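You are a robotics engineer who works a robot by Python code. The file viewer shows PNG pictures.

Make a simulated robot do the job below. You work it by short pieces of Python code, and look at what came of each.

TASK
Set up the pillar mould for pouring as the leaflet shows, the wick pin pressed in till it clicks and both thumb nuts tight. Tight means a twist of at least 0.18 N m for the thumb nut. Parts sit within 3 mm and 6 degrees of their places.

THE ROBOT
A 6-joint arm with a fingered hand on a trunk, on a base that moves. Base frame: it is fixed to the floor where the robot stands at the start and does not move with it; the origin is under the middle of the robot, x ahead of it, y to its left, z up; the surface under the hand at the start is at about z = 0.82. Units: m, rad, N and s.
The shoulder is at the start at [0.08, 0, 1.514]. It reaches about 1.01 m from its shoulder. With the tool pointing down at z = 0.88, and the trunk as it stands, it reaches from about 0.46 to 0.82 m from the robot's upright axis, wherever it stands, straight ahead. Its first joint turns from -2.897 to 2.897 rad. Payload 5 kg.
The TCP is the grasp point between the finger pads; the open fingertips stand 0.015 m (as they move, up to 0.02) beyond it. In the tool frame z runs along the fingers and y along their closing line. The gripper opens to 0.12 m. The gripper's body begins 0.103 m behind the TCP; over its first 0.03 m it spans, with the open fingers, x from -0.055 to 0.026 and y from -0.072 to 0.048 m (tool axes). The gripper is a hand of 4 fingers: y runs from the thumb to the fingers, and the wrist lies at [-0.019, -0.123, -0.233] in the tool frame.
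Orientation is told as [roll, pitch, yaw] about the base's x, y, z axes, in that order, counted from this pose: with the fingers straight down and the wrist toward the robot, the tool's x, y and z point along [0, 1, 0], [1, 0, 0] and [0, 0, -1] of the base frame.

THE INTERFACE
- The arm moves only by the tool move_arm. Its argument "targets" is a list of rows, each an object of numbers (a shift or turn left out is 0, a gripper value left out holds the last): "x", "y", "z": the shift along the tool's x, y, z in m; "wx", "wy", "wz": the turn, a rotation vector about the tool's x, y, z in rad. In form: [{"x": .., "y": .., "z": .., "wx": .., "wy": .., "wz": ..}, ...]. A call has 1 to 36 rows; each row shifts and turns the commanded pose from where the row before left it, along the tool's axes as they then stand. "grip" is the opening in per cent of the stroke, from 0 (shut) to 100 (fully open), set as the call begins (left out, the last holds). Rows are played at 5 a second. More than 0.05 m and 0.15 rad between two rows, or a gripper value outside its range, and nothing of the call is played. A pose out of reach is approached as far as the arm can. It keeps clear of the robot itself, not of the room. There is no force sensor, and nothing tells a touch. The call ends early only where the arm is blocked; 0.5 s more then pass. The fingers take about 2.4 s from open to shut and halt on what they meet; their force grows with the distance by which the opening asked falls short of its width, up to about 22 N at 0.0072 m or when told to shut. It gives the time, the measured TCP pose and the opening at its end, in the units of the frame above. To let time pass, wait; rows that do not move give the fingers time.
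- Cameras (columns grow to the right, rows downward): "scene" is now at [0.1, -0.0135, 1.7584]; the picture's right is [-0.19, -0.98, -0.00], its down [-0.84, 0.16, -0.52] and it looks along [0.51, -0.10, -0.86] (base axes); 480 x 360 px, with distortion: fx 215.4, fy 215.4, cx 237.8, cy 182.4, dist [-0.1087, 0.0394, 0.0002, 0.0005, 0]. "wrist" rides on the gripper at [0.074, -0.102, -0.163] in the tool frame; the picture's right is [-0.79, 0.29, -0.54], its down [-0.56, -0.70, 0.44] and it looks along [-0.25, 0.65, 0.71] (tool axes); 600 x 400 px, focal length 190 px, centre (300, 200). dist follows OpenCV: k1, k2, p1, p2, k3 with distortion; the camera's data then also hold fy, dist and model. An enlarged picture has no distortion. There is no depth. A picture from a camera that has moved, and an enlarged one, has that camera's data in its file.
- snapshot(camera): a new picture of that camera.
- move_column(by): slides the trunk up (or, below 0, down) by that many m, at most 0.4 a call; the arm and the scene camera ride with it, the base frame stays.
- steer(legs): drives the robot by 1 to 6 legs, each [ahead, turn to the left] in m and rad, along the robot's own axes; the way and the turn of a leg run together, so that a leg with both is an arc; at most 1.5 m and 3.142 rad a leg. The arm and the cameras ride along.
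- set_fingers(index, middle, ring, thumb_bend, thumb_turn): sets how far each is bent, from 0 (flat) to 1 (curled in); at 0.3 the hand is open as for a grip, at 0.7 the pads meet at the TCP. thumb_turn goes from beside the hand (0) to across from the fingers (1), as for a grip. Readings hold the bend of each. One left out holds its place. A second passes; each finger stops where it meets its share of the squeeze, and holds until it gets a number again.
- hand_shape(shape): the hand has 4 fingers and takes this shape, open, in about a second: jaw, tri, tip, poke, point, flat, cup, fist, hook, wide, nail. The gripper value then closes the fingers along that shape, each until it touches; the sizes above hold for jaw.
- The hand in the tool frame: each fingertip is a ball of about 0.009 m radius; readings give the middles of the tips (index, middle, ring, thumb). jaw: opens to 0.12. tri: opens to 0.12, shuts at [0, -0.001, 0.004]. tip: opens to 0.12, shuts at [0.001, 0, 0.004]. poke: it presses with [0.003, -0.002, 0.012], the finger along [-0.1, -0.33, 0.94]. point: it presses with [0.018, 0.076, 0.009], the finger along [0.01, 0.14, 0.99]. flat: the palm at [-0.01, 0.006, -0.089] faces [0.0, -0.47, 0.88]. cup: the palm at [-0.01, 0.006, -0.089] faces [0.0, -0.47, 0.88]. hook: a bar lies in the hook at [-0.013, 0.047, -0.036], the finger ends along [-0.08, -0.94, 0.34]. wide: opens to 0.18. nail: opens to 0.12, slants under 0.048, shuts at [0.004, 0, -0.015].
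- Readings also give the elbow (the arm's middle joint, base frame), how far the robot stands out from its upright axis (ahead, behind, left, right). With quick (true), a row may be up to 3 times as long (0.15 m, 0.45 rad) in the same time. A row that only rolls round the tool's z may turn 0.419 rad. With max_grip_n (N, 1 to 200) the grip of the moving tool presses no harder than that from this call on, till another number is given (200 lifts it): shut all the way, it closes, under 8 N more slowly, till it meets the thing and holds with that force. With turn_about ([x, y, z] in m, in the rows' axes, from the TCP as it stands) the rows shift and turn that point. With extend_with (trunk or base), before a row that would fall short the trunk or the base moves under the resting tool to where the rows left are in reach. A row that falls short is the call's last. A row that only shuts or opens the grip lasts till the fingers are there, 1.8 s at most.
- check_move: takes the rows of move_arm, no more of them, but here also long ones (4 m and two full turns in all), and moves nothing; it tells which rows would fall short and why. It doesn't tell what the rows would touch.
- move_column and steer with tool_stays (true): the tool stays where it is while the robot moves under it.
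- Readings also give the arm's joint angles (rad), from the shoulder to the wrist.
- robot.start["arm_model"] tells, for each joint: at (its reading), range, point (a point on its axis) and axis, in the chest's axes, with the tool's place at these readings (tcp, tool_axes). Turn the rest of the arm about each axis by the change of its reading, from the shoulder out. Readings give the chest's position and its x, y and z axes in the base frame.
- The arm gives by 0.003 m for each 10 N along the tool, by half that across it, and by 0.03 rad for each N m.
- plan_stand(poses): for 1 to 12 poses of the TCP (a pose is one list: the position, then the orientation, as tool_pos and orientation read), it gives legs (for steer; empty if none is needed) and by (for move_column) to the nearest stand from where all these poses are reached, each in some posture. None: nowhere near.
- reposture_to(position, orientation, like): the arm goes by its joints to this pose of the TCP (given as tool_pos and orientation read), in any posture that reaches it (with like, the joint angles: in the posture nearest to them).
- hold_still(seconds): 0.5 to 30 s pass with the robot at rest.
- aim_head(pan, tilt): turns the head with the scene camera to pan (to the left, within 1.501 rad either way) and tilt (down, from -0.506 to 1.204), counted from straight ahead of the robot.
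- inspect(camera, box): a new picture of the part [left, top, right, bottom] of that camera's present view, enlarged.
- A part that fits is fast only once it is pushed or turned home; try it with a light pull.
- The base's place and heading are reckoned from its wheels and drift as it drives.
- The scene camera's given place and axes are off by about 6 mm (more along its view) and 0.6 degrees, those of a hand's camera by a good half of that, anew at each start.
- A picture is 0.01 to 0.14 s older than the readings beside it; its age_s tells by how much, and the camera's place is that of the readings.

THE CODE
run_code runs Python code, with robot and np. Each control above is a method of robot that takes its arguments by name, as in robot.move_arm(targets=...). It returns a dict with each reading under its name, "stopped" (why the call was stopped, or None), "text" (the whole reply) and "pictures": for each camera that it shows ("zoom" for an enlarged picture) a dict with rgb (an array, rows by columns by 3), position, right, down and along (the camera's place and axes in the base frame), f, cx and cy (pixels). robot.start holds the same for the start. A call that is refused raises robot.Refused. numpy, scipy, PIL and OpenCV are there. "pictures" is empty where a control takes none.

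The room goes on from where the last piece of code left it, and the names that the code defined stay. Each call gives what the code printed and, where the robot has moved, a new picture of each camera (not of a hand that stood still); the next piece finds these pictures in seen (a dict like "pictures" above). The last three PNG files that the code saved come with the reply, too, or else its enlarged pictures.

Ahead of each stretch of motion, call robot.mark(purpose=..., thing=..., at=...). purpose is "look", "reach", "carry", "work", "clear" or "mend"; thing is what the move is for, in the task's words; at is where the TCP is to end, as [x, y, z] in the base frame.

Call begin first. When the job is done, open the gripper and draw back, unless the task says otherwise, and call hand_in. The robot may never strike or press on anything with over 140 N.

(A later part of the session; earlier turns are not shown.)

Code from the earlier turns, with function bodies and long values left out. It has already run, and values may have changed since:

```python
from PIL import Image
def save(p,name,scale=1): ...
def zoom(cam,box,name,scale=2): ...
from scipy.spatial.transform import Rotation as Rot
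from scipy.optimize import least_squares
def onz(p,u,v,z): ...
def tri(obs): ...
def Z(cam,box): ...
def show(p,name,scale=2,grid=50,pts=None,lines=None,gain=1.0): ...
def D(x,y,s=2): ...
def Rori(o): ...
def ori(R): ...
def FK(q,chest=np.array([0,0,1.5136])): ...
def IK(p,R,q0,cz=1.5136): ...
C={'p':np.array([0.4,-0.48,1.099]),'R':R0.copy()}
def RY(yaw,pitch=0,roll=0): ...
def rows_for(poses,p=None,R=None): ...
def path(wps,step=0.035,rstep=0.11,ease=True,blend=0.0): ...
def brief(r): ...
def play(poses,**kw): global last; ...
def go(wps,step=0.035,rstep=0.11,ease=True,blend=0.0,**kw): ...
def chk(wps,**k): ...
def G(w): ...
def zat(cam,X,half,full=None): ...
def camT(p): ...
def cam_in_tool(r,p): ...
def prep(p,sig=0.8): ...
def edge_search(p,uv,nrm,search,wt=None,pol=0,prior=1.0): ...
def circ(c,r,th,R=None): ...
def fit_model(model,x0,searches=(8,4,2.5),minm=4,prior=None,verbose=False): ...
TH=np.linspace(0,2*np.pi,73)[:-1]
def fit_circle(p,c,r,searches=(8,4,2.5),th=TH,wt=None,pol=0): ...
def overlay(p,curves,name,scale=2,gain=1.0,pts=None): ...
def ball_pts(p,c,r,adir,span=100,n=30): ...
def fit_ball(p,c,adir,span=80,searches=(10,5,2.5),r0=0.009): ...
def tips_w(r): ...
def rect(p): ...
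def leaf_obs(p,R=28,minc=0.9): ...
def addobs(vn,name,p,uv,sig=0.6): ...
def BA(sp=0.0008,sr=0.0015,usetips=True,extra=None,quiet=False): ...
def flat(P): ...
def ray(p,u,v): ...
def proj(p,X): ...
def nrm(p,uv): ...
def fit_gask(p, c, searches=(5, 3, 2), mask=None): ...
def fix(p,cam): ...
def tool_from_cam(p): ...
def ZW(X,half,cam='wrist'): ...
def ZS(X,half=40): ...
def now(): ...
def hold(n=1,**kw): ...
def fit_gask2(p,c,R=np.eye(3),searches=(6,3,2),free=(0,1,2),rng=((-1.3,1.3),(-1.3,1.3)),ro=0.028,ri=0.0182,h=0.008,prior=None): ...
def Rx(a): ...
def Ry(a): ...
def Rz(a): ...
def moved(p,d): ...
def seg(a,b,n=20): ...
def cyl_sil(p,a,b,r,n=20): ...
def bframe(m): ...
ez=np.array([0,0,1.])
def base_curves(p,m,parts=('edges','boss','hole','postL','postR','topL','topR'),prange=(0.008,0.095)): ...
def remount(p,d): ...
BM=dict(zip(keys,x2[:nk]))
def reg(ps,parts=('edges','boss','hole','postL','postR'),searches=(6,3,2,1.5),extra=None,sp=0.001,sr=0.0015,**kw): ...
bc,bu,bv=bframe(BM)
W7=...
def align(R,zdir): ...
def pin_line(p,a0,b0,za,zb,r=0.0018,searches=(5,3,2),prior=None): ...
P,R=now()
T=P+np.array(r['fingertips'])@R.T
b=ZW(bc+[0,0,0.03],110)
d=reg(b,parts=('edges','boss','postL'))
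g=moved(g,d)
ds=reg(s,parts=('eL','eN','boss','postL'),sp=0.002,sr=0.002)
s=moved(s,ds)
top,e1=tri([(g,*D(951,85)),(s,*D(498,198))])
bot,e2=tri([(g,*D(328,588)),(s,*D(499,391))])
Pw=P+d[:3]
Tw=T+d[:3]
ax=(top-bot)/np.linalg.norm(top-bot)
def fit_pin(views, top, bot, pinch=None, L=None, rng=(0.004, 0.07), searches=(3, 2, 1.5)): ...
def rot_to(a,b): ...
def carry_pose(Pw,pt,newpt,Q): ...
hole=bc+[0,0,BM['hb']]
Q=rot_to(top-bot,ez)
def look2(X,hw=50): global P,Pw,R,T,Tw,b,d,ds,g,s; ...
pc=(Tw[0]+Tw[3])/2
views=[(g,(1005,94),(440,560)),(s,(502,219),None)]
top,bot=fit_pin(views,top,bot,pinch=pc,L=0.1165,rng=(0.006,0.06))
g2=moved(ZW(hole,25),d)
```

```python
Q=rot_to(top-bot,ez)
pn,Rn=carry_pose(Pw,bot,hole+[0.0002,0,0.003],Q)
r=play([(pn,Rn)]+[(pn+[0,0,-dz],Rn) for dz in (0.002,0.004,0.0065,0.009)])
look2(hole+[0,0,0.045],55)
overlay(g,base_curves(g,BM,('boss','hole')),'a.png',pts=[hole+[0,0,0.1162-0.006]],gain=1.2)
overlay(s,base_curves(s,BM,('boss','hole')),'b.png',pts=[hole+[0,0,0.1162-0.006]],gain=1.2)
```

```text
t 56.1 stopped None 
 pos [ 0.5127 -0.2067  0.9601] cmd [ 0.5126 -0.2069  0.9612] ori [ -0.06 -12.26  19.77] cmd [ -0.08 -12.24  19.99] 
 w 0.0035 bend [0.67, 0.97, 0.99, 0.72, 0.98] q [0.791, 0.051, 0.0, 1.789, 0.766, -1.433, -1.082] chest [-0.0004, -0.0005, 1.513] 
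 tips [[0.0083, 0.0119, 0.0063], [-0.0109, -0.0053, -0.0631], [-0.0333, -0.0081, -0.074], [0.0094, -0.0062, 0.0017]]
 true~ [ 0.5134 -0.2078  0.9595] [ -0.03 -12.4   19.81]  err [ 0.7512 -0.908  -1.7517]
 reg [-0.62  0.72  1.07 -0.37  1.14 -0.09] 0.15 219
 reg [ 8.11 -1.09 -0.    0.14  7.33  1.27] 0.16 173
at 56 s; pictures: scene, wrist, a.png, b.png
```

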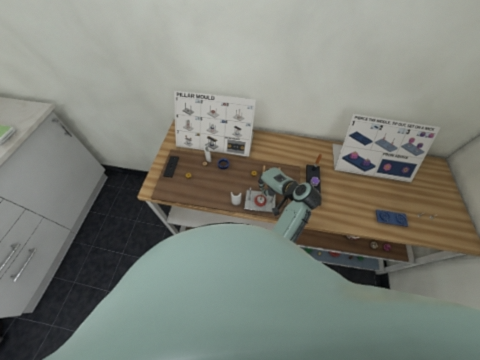

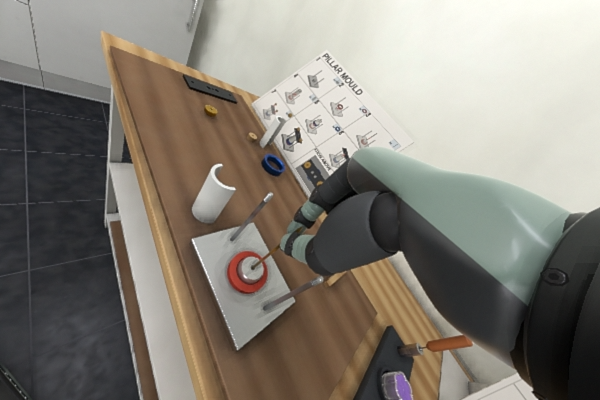

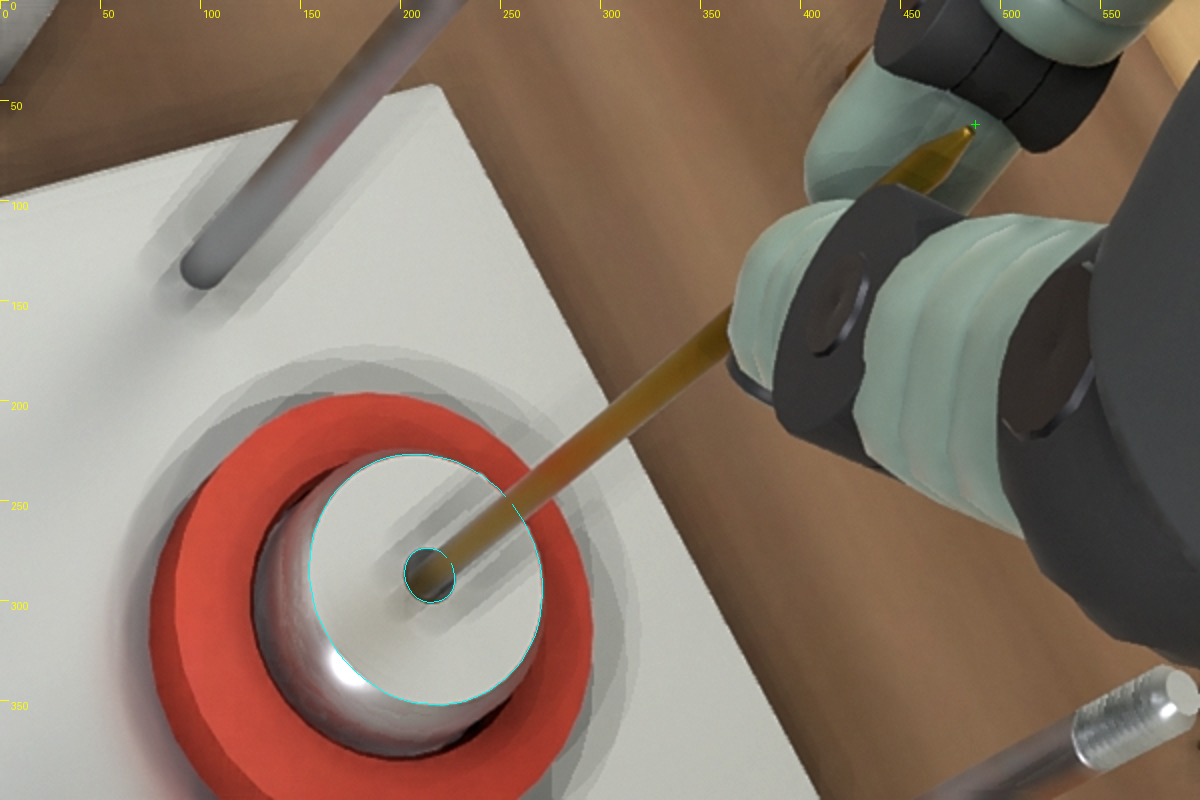

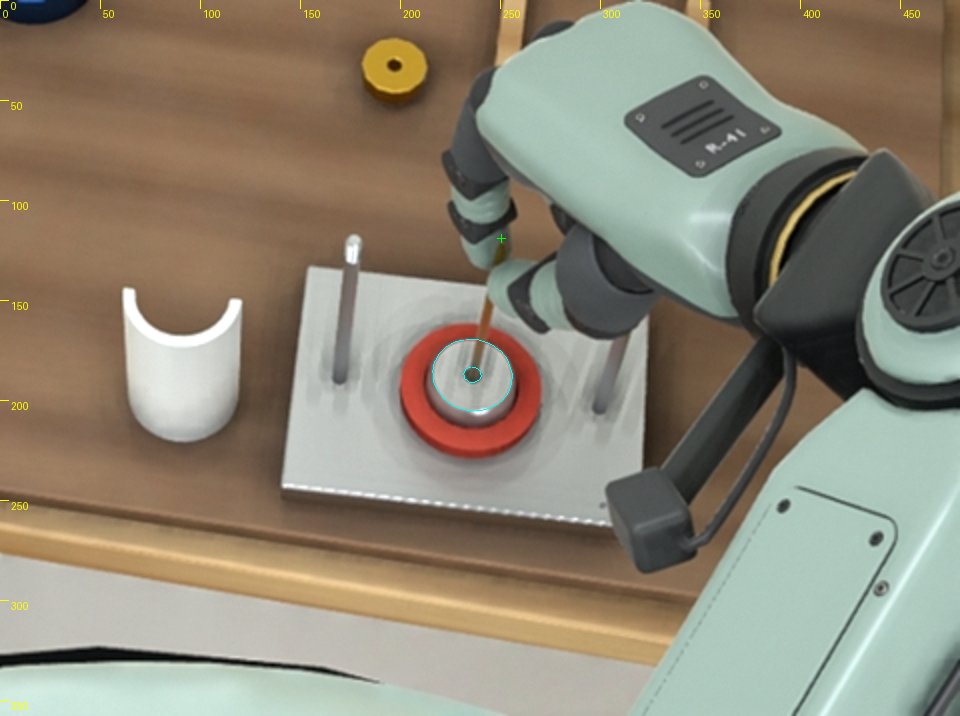

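```python
def pin_top_z(p,uv,xy=None):
    o,dd=ray(p,*D(*uv)); xy=bc[:2] if xy is None else xy
    t=((xy-o[:2])@dd[:2])/(dd[:2]@dd[:2]); X=o+t*dd; return X
print(pin_top_z(g,(970,130)))
robot.mark(purpose='work',thing='wick pin',at=list(map(float,C['p']+[0,0,-0.011])))
pn,Rn=C['p'].copy(),C['R'].copy()
r=play([(pn+[0,0,-dz],Rn) for dz in (0.002,0.004,0.006,0.008,0.0095,0.011)])
look2(hole+[0,0,0.045],55)
overlay(g,base_curves(g,BM,('boss','hole')),'a.png',pts=[hole+[0,0,h] for h in (0.1,0.105,0.11)],gain=1.2)
L=fix(W7['leaf'],'wrist'); 
lf=Z('wrist',[270,80,340,140]); show(lf,'b.png')
```

```text
[ 0.5146 -0.1971  0.974 ]
t 57.7 stopped None 
 pos [ 0.5147 -0.206   0.9509] cmd [ 0.5126 -0.2069  0.9502] ori [ -0.06 -12.26  19.77] cmd [ -0.08 -12.24  19.99] 
 w 0.0035 bend [0.67, 0.97, 0.99, 0.72, 0.98] q [0.787, 0.047, 0.0, 1.763, 0.768, -1.412, -1.101] chest [-0.0007, -0.0004, 1.513] 
 tips [[0.0083, 0.0119, 0.0063], [-0.0109, -0.0053, -0.0631], [-0.0333, -0.0081, -0.074], [0.0092, -0.0064, 0.0019]]
 true~ [ 0.5119 -0.207   0.9515] [ -0.07 -12.36  19.76]  err [-0.7304 -0.0989  1.3045]
 reg [ 1.53  0.33 -0.48  0.2   1.72  0.93] 0.17 219
 reg [ 8.6  -1.21  0.53  0.47  7.91  1.01] 0.16 172
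at 58 s; pictures: scene, wrist, a.png, b.png
```

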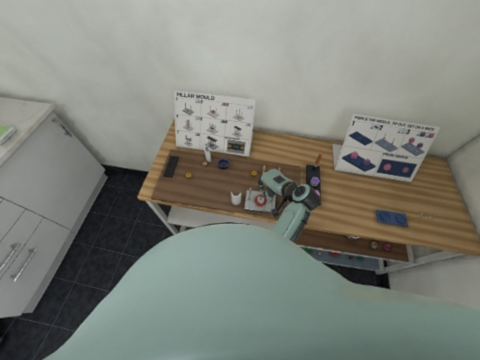

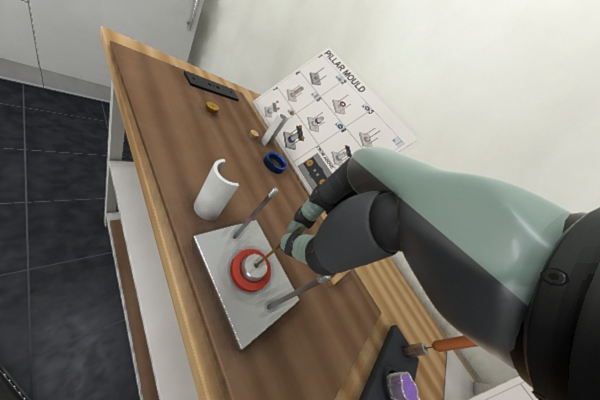

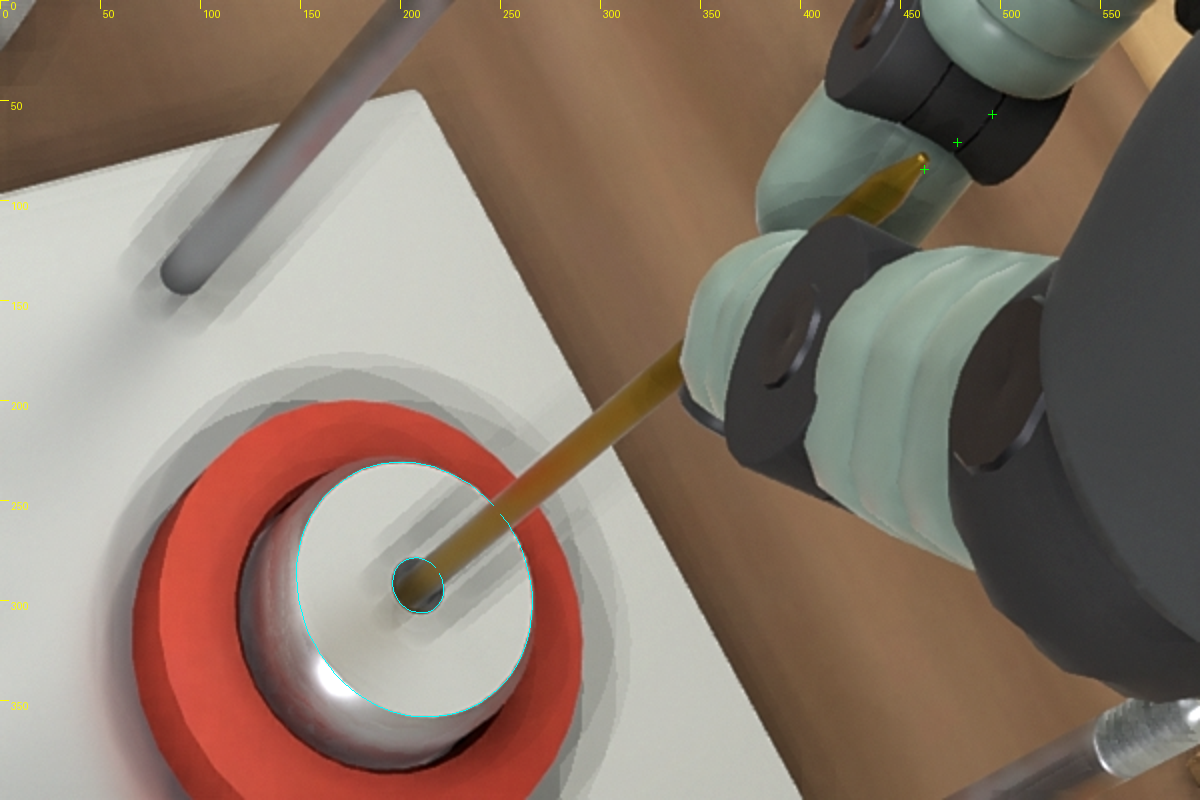

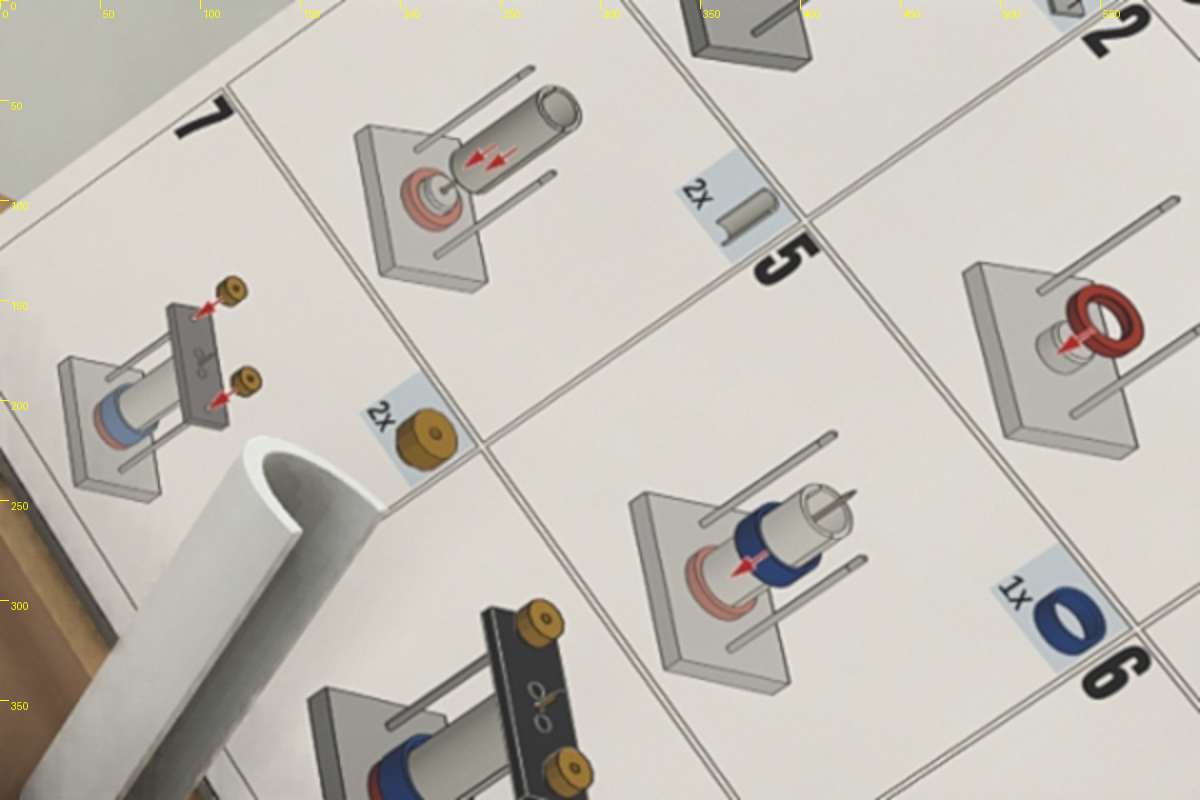

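```python
print(pin_top_z(g,(922,159)))
BOX=[270,215,330,255]
A0=Z('wrist',BOX)
r=hold(1,max_grip_n=12)
rs=robot.set_fingers(index=0.75,thumb_bend=0.745); brief(rs); last=rs
A1=Z('wrist',BOX)
pn,Rn=C['p'].copy(),C['R'].copy()
r=play([(pn+[0,0,-dz],Rn) for dz in (0.0015,0.003,0.0045)])
A2=Z('wrist',BOX)
look2(hole+[0,0,0.045],55)
overlay(g,base_curves(g,BM,('boss','hole')),'a.png',pts=[hole+[0,0,h] for h in (0.095,0.1,0.105)],gain=1.2)
Image.fromarray(np.vstack([np.hstack([A0['rgb'],A1['rgb']]),np.hstack([A2['rgb'],A2['rgb']*0])])).save('b.png')
```

```text
[ 0.5147 -0.1961  0.9653]
t 58.4 stopped None 
 pos [ 0.5146 -0.206   0.9509] cmd [ 0.5126 -0.2069  0.9502] ori [ -0.06 -12.26  19.77] cmd [ -0.08 -12.24  19.99] 
 w 0.0034 bend [0.66, 0.97, 0.99, 0.72, 0.98] q [0.789, 0.047, 0.0, 1.763, 0.768, -1.412, -1.101] chest [-0.0006, -0.0004, 1.513] 
 tips [[0.008, 0.0127, 0.0069], [-0.0109, -0.0053, -0.0631], [-0.0333, -0.0081, -0.074], [0.0105, -0.0054, 0.0021]]
t 59.3 stopped None 
 pos [ 0.5137 -0.2056  0.9509] cmd [ 0.5126 -0.2069  0.9502] ori [ -0.06 -12.26  19.77] cmd [ -0.08 -12.24  19.99] 
 w 0.003 bend [0.65, 0.97, 0.99, 0.73, 0.98] q [0.787, 0.045, 0.0, 1.763, 0.768, -1.41, -1.103] chest [-0.0005, -0.0005, 1.513] 
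 tips [[0.008, 0.0141, 0.0053], [-0.0109, -0.0053, -0.0631], [-0.0333, -0.0081, -0.074], [0.0112, -0.0031, 0.001]]
t 60.1 stopped None 
 pos [ 0.5134 -0.2064  0.9476] cmd [ 0.5126 -0.2069  0.9457] ori [ -0.06 -12.38  19.77] cmd [ -0.08 -12.24  19.99] 
 w 0.0022 bend [0.65, 0.97, 0.99, 0.74, 0.97] q [0.789, 0.045, 0.0, 1.752, 0.771, -1.403, -1.11] chest [-0.001, -0.0003, 1.513] 
 tips [[0.008, 0.0141, 0.0053], [-0.0109, -0.0053, -0.0631], [-0.0333, -0.0081, -0.074], [0.0123, -0.0028, 0.0021]]
 true~ [ 0.5142 -0.2074  0.9466] [ -0.04 -12.41  19.76]  err [ 1.5471 -0.4603  0.8683]
 reg [-1.19  0.48  0.91 -0.51  0.14  0.77] 0.18 217
 reg [ 3.74 -0.15 -2.42 -0.82  2.46  1.37] 0.14 172
at 60 s; pictures: scene, wrist, a.png, b.png
```

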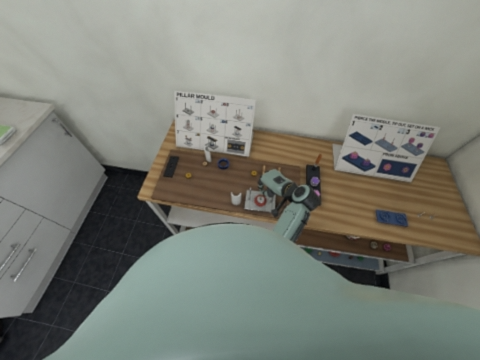

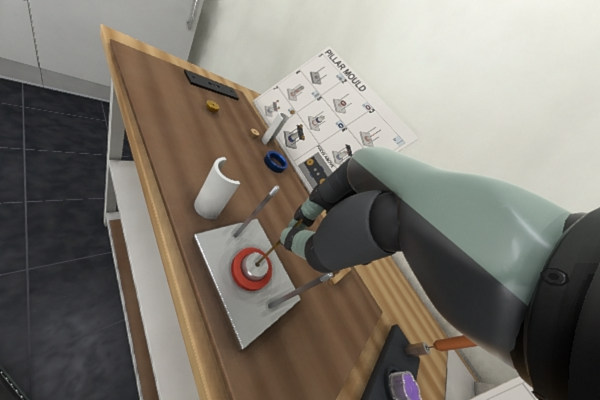

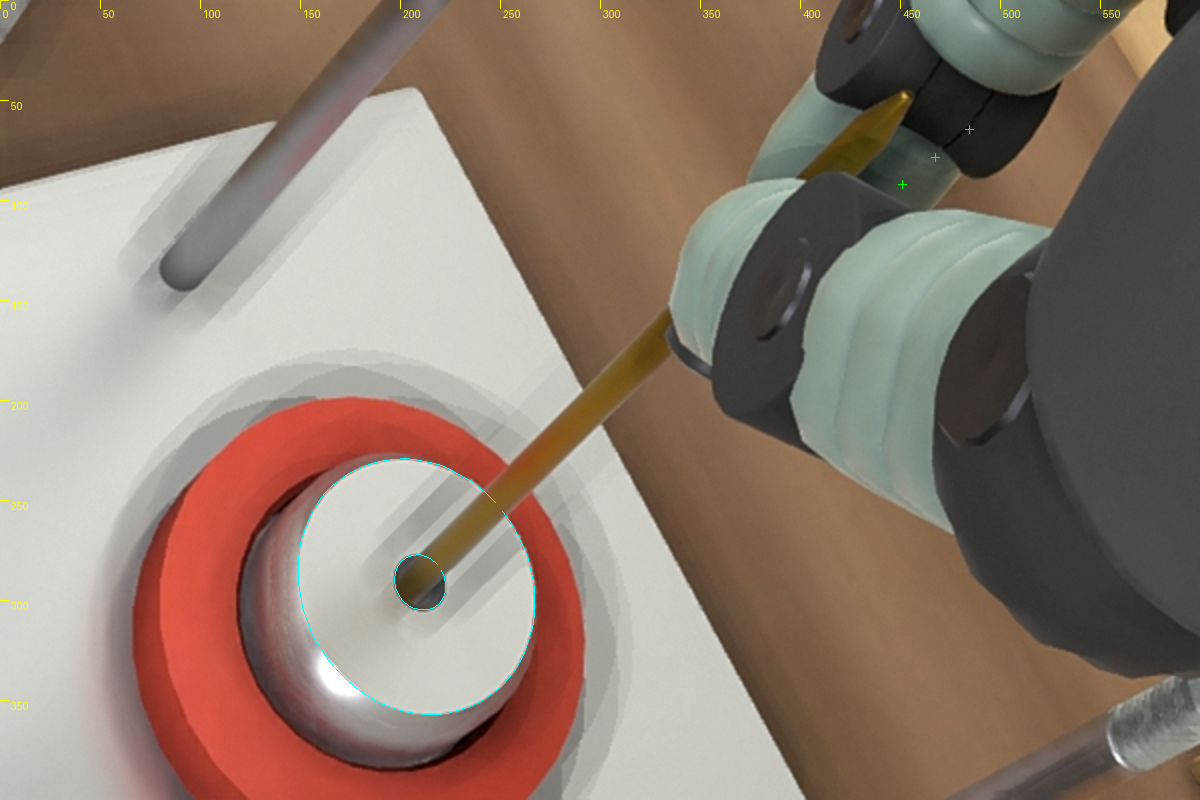

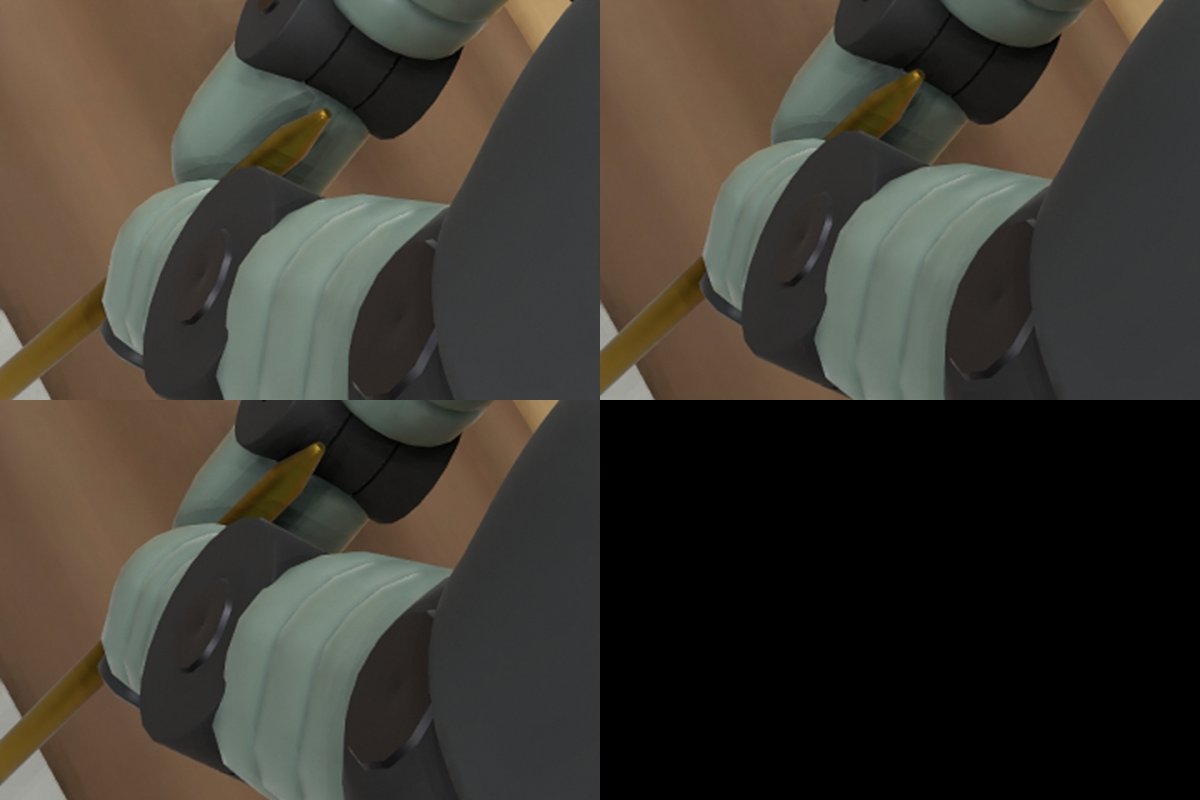

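```python
s2=moved(ZS(bc+[0,0,0.07],25),ds); show(s2,'b.png',gain=1.4)
pc=(Tw[0]+Tw[3])/2; print(pc)
t0=onz(g,*D(906,96),0.965); print(t0)
top,bot=fit_pin([(g,(906,96),None),(s,None,None)],t0,hole+[0,0,-0.016],pinch=pc,L=0.1165,rng=(0.022,0.07))
overlay(s2,[seg(top,bot)],'a.png',gain=1.4)
```

```text
[ 0.5155 -0.1952  0.9451]
[ 0.5173 -0.1911  0.965 ]
 top [ 0.5167 -0.1911  0.9655] bot [ 0.515  -0.1973  0.8492] len 0.1165 axis [0.0142 0.0537 0.9985] bot-hole [  0.4431  -0.3259 -15.6069] sd [1.68 0.15 1.28 1.3  0.11 1.6 ]
at 60 s; pictures: b.png, a.png
```

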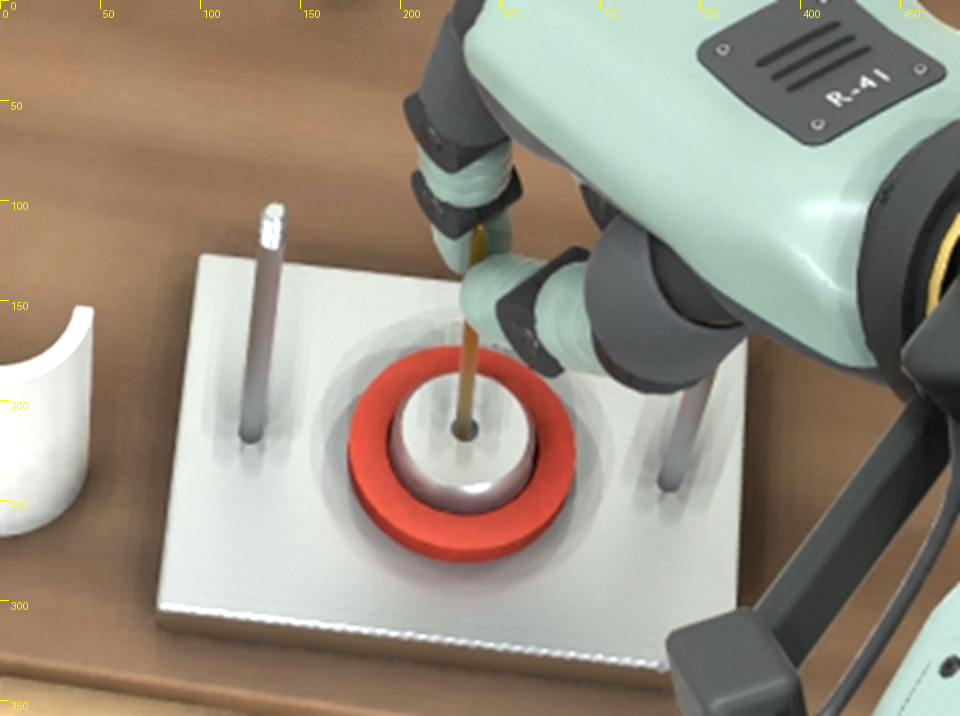

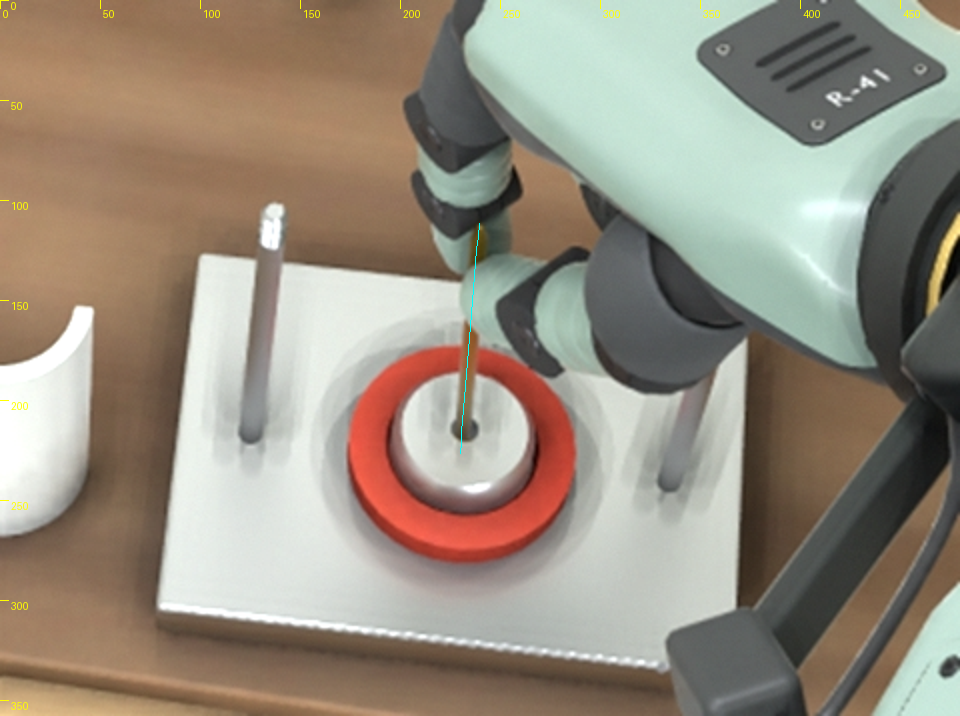

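```python
pn,Rn=C['p']+[-0.0018,-0.0050,0],C['R'].copy()
r=play([(C['p']+[-0.0009,-0.0025,0],Rn),(pn,Rn)]+[(pn+[0,0,-dz],Rn) for dz in (0.0015,0.003,0.0045)])
A3=Z('wrist',BOX)
look2(hole+[0,0,0.045],55); print((Pw-C['p'])*1000)
overlay(g,base_curves(g,BM,('boss','hole')),'a.png',pts=[hole+[0,0,h] for h in (0.095,0.1,0.105)],gain=1.2)
s2=moved(ZS(bc+[0,0,0.07],25),ds); overlay(s2,[],'c.png',gain=1.4,pts=[hole+[0,0,h] for h in (0.095,0.1,0.105)])
Image.fromarray(np.vstack([np.hstack([A0['rgb'],A1['rgb']]),np.hstack([A2['rgb'],A3['rgb']])])).save('b.png')
```

```text
t 61.3 stopped None 
 pos [ 0.514  -0.212   0.9416] cmd [ 0.5108 -0.2119  0.9412] ori [ -0.23 -12.43  19.65] cmd [ -0.08 -12.24  19.99] 
 w 0.0003 bend [0.66, 0.97, 0.99, 0.74, 0.99] q [0.801, 0.052, 0.0, 1.731, 0.777, -1.398, -1.127] chest [-0.0001, -0.0008, 1.513] 
 tips [[0.0083, 0.0121, 0.0069], [-0.0109, -0.0053, -0.0631], [-0.0333, -0.0081, -0.074], [0.009, -0.0036, 0.0018]]
 true~ [ 0.5134 -0.2122  0.9431] [ -0.02 -12.52  19.64]  err [ 2.5569 -0.2451  1.8158]
 reg [-0.5  -0.86 -0.36 -0.83  0.92  0.63] 0.18 217
 reg [11.41 -2.27  1.26  1.27 10.96  1.68] 0.17 173
[ 2.059  -1.1057  1.4559]
at 61 s; pictures: scene, wrist, a.png, c.png, b.png
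```

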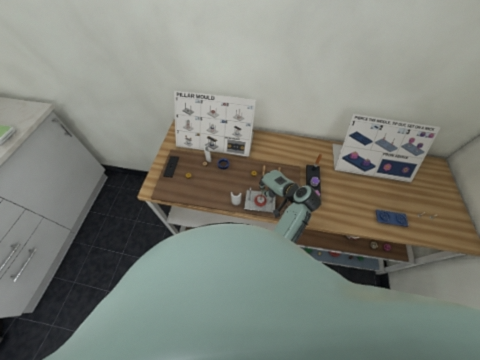

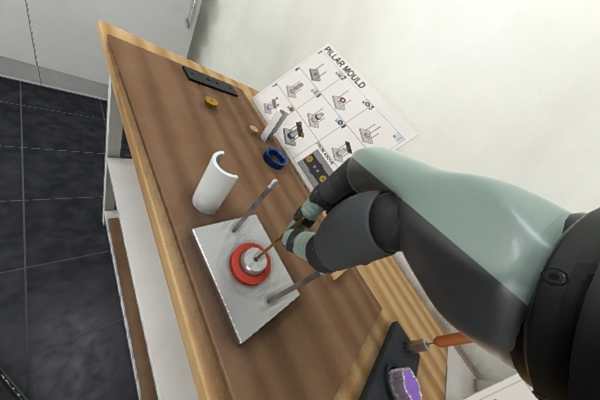

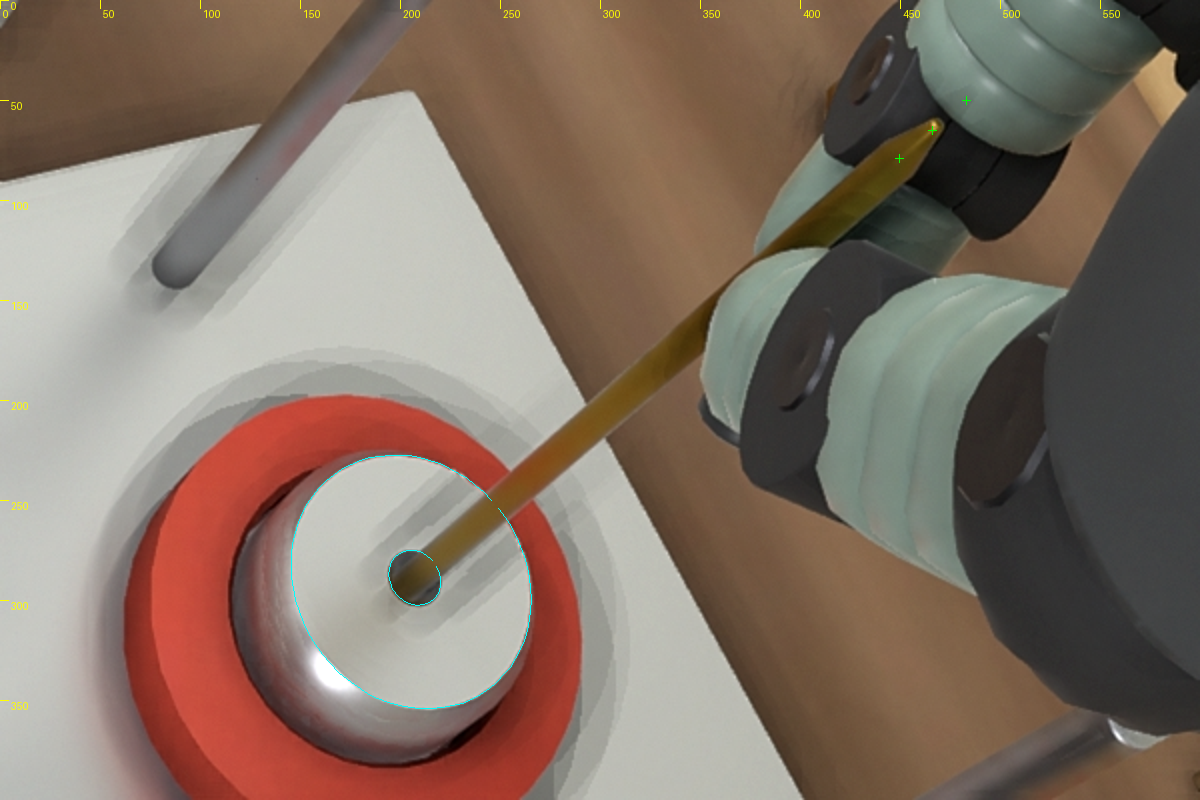

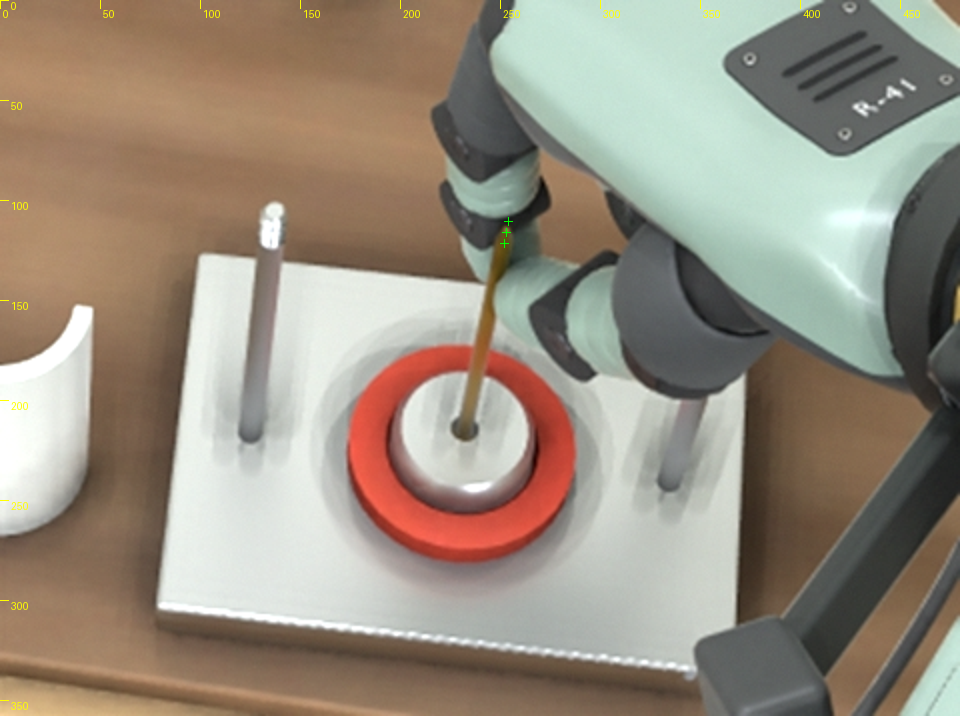

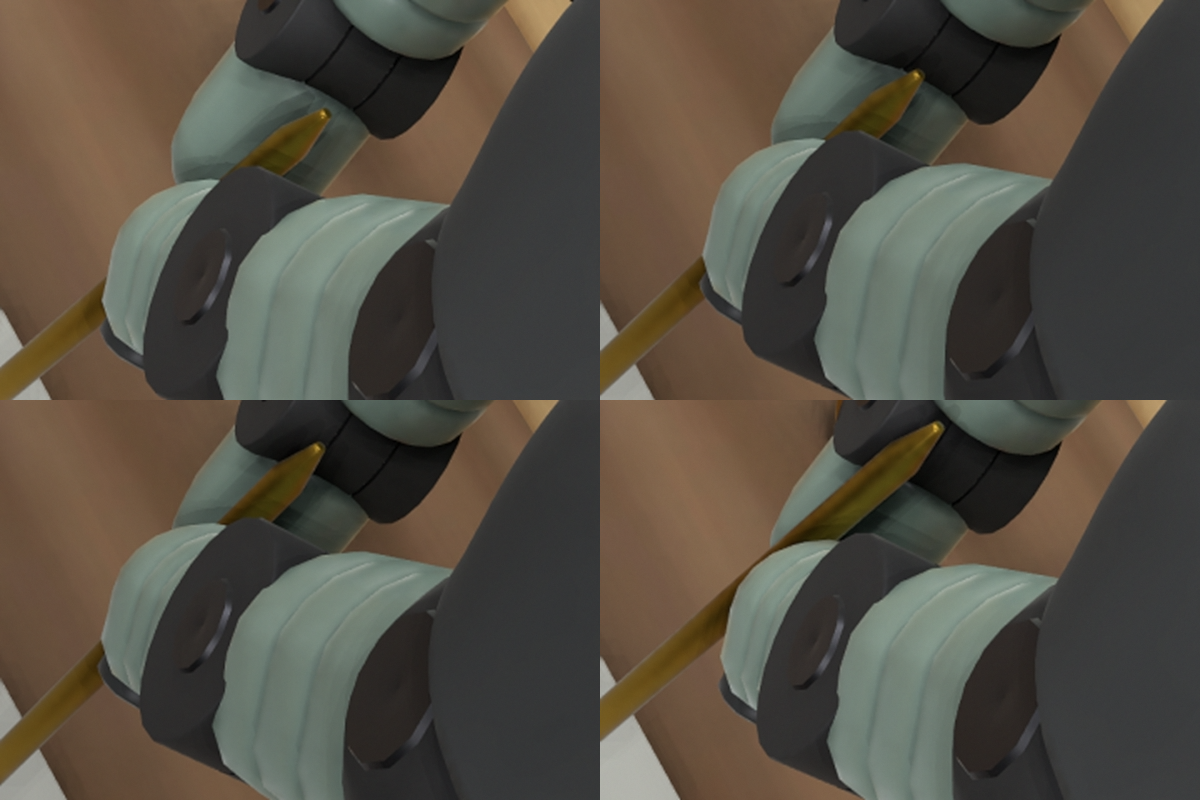

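```python
rs=robot.set_fingers(index=0.67,thumb_bend=0.66); brief(rs); last=rs
look2(hole+[0,0,0.045],55); print((Pw-C['p'])*1000)
overlay(g,base_curves(g,BM,('boss','hole')),'a.png',pts=[hole+[0,0,h] for h in (0.095,0.1,0.105)]+list(Tw),gain=1.2)
s2=moved(ZS(bc+[0,0,0.07],25),ds); overlay(s2,[],'c.png',gain=1.4,pts=[hole+[0,0,h] for h in (0.095,0.1,0.105)])
print(R.T@(np.array([bc[0],bc[1],Tw[0][2]])-Pw))
```

```text
t 62.6 stopped None 
 pos [ 0.5119 -0.2122  0.9394] cmd [ 0.5108 -0.2119  0.9412] ori [ -0.17 -12.38  19.77] cmd [ -0.08 -12.24  19.99] 
 w 0.0154 bend [0.68, 0.97, 0.99, 0.66, 0.97] q [0.801, 0.051, 0.0, 1.73, 0.775, -1.398, -1.131] chest [-0.0001, -0.0005, 1.513] 
 tips [[0.0069, 0.0118, 0.0038], [-0.0109, -0.0053, -0.0631], [-0.0333, -0.0081, -0.074], [0.0102, -0.0178, 0.0044]]
 true~ [ 0.5126 -0.2138  0.9406] [ -0.03 -12.39  19.7 ]  err [ 1.7699 -1.9041 -0.6834]
 reg [-0.8   1.45  0.15 -0.68  0.6   1.18] 0.16 211
 reg [11.5  -2.47  0.6   1.47 10.69  1.8 ] 0.18 172
[ 0.9683 -0.4507 -0.5359]
[0.0135 0.0073 0.0028]
at 63 s; pictures: scene, wrist, a.png, c.png
```

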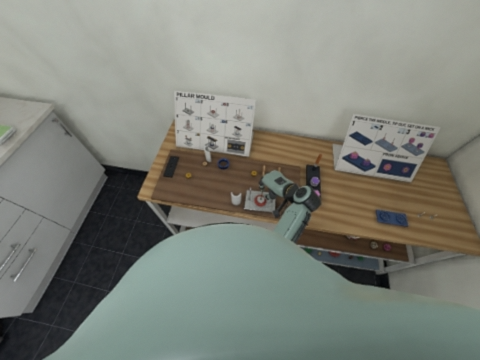

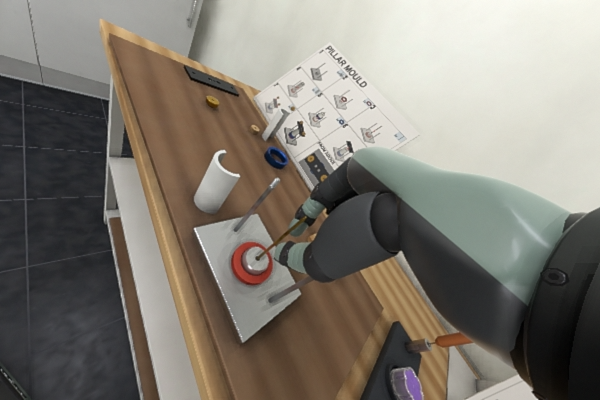

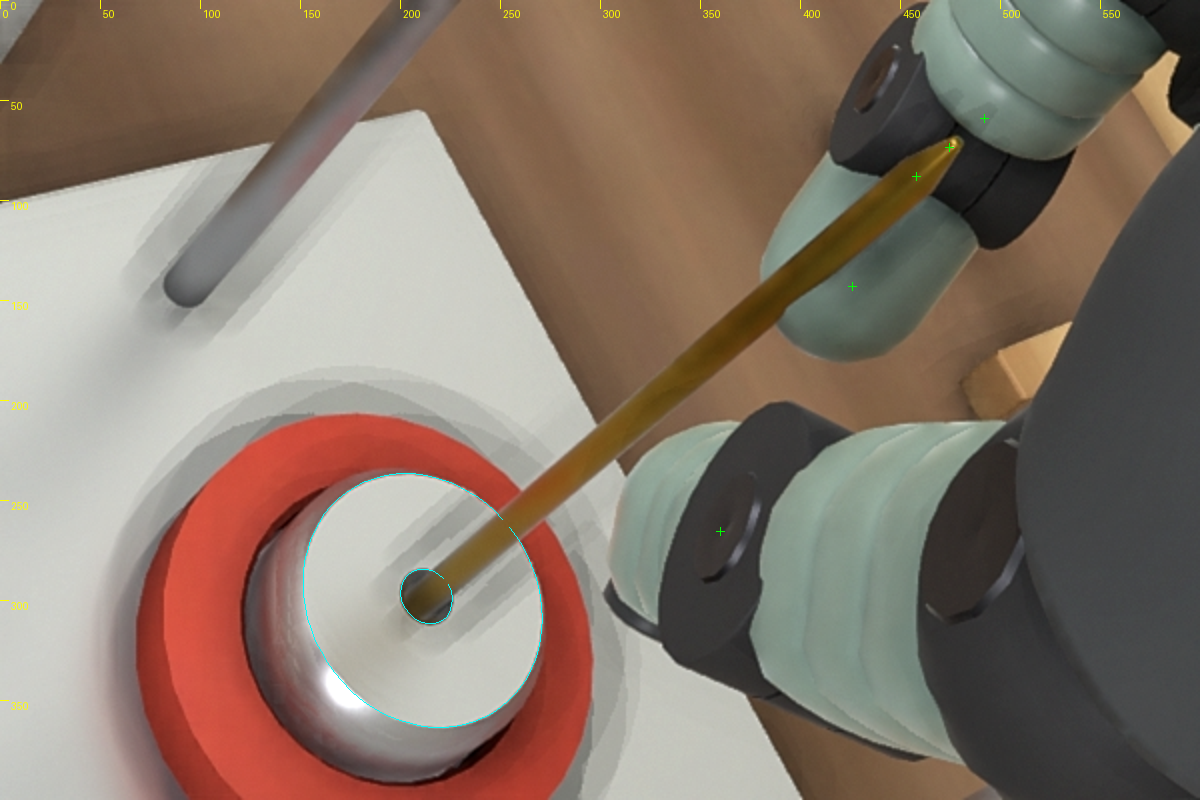

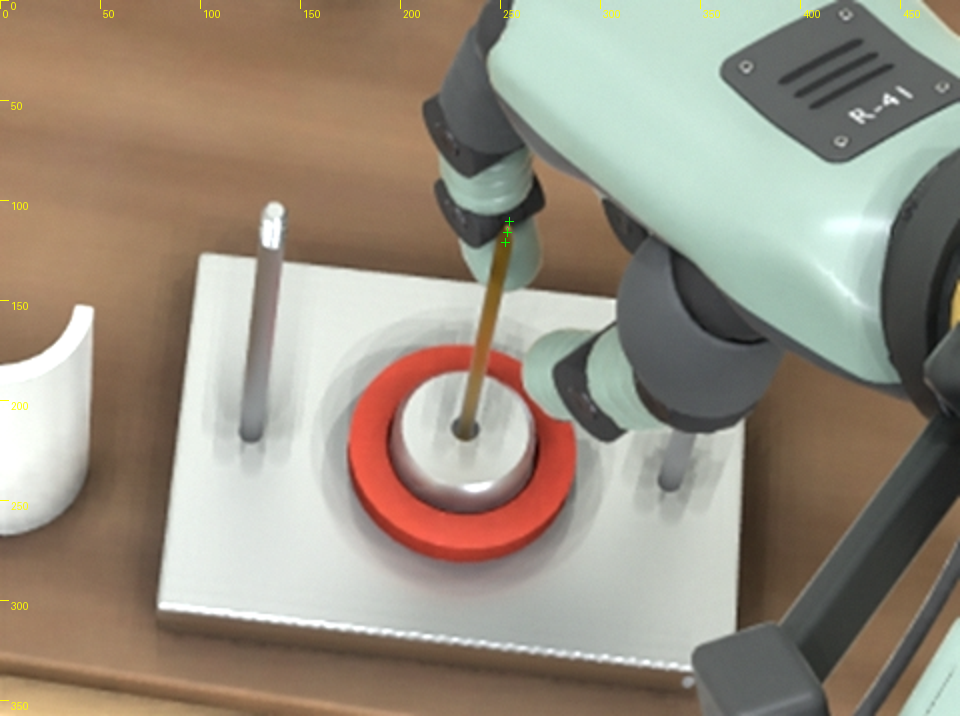

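```python
sh=R@np.array([0.0135-0.0082,0.0073+0.001,0]); sh[2]=0
r=go([(C['p']+sh+[0,0,0.003],C['R'])],step=0.005,max_grip_n=5)
look2(hole+[0,0,0.045],55); print(R.T@(np.array([bc[0],bc[1],Tw[0][2]])-Pw))
overlay(g,base_curves(g,BM,('boss','hole')),'a.png',pts=[hole+[0,0,h] for h in (0.095,0.1,0.105)]+list(Tw),gain=1.2)
```

```text
t 63.8 stopped None 
 pos [ 0.5164 -0.2044  0.9436] cmd [ 0.5167 -0.2042  0.9442] ori [ -0.11 -12.15  19.77] cmd [ -0.08 -12.24  19.99] 
 w 0.0154 bend [0.67, 0.97, 0.99, 0.67, 0.98] q [0.777, 0.047, 0.0, 1.744, 0.766, -1.389, -1.108] chest [-0.0004, -0.0008, 1.513] 
 tips [[0.0078, 0.0134, 0.0049], [-0.0109, -0.0053, -0.0631], [-0.0333, -0.0081, -0.074], [0.0086, -0.0179, 0.0044]]
 true~ [ 0.5168 -0.2043  0.9438] [ -0.13 -12.29  19.8 ]  err [ 0.1166 -0.1224 -0.3914]
 reg [ 0.34 -0.1   0.06  0.57  1.38  0.46] 0.16 214
 reg [12.65 -3.26  0.87  1.99 11.87  2.06] 0.19 172
[ 0.0078 -0.0003  0.0019]
at 64 s; pictures: scene, wrist, a.png
```

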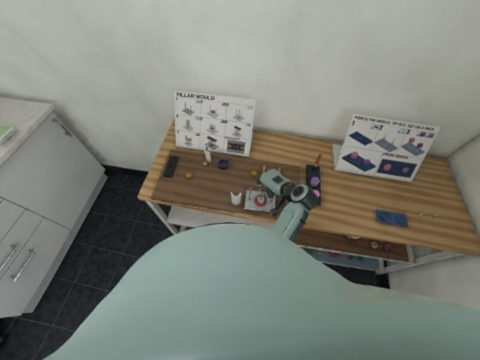

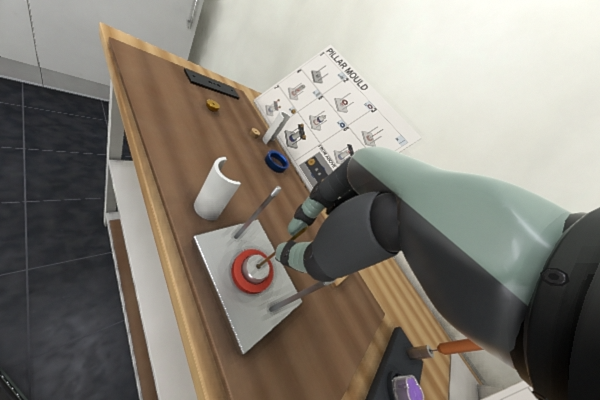

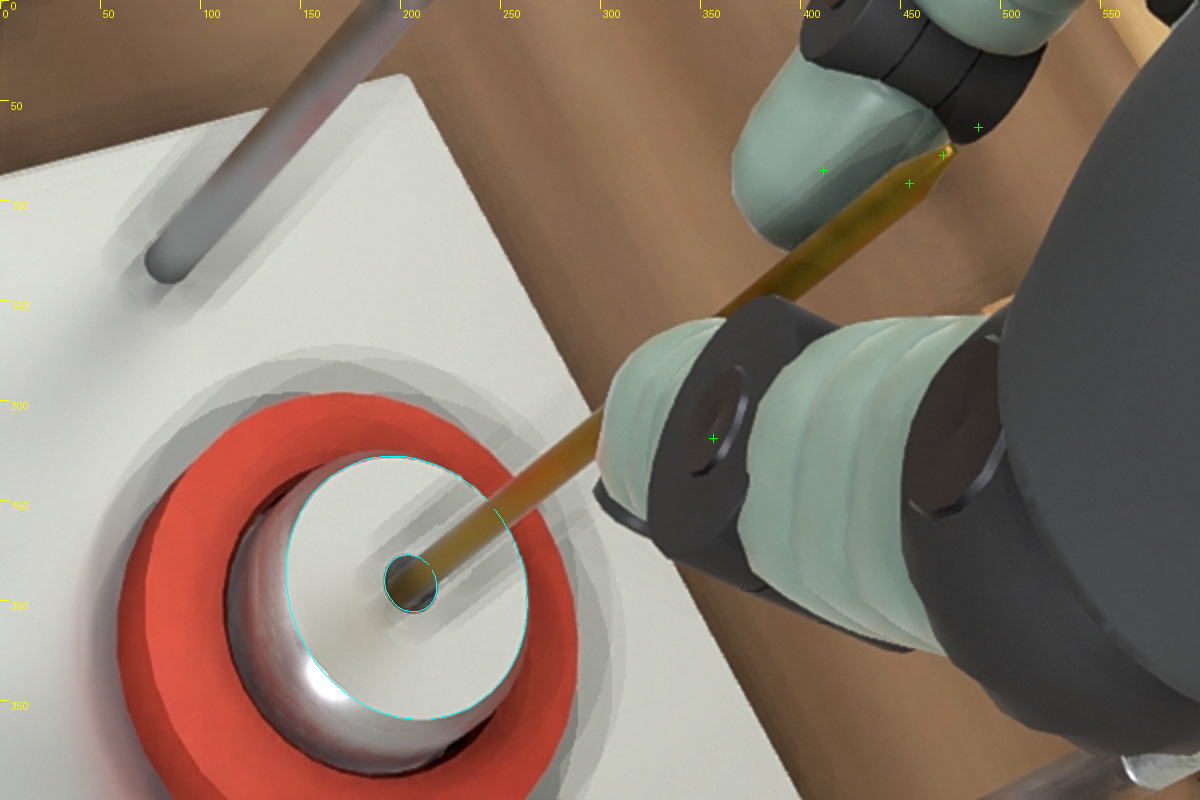

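```python
rs=robot.set_fingers(index=0.725,thumb_bend=0.72); brief(rs); last=rs
A0=Z('wrist',BOX)
pn,Rn=C['p'].copy(),C['R'].copy()
r=play([(pn+[0,0,dz],Rn) for dz in (0.002,0.0045,0.007)])
A1=Z('wrist',BOX)
look2(hole+[0,0,0.045],55); print((Pw-C['p'])*1000)
overlay(g,base_curves(g,BM,('boss','hole')),'a.png',pts=[hole+[0,0,h] for h in (0.095,0.1,0.105)],gain=1.2)
Image.fromarray(np.hstack([A0['rgb'],A1['rgb']])).save('b.png')
```

```text
t 65.1 stopped None 
 pos [ 0.5159 -0.2045  0.9437] cmd [ 0.5167 -0.2042  0.9442] ori [ -0.11 -12.15  19.77] cmd [ -0.08 -12.24  19.99] 
 w 0.0041 bend [0.7, 0.97, 0.99, 0.71, 0.98] q [0.777, 0.047, 0.0, 1.744, 0.766, -1.391, -1.108] chest [-0.0007, -0.0005, 1.513] 
 tips [[0.0082, 0.0096, 0.0049], [-0.0109, -0.0053, -0.0631], [-0.0333, -0.0081, -0.074], [0.0092, -0.009, 0.0041]]
t 66.2 stopped None 
 pos [ 0.5169 -0.2041  0.9488] cmd [ 0.5167 -0.2042  0.9512] ori [ -0.11 -12.15  19.77] cmd [ -0.08 -12.24  19.99] 
 w 0.0045 bend [0.69, 0.97, 0.99, 0.7, 0.98] q [0.777, 0.051, 0.0, 1.756, 0.763, -1.401, -1.098] chest [-0.0005, -0.0007, 1.5129] 
 tips [[0.0082, 0.0096, 0.0049], [-0.0109, -0.0053, -0.0631], [-0.0333, -0.0081, -0.074], [0.0085, -0.0098, 0.0044]]
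 true~ [ 0.5173 -0.2051  0.9488] [ -0.06 -12.27  19.81]  err [ 0.6344 -0.9032 -2.4273]
 reg [-0.17  0.23  0.08 -0.19  1.    0.25] 0.16 216
 reg [ 6.68 -1.3  -0.93  0.6   5.48  0.71] 0.16 174
[ 0.4597 -0.67   -2.3507]
at 66 s; pictures: scene, wrist, a.png, b.png
```

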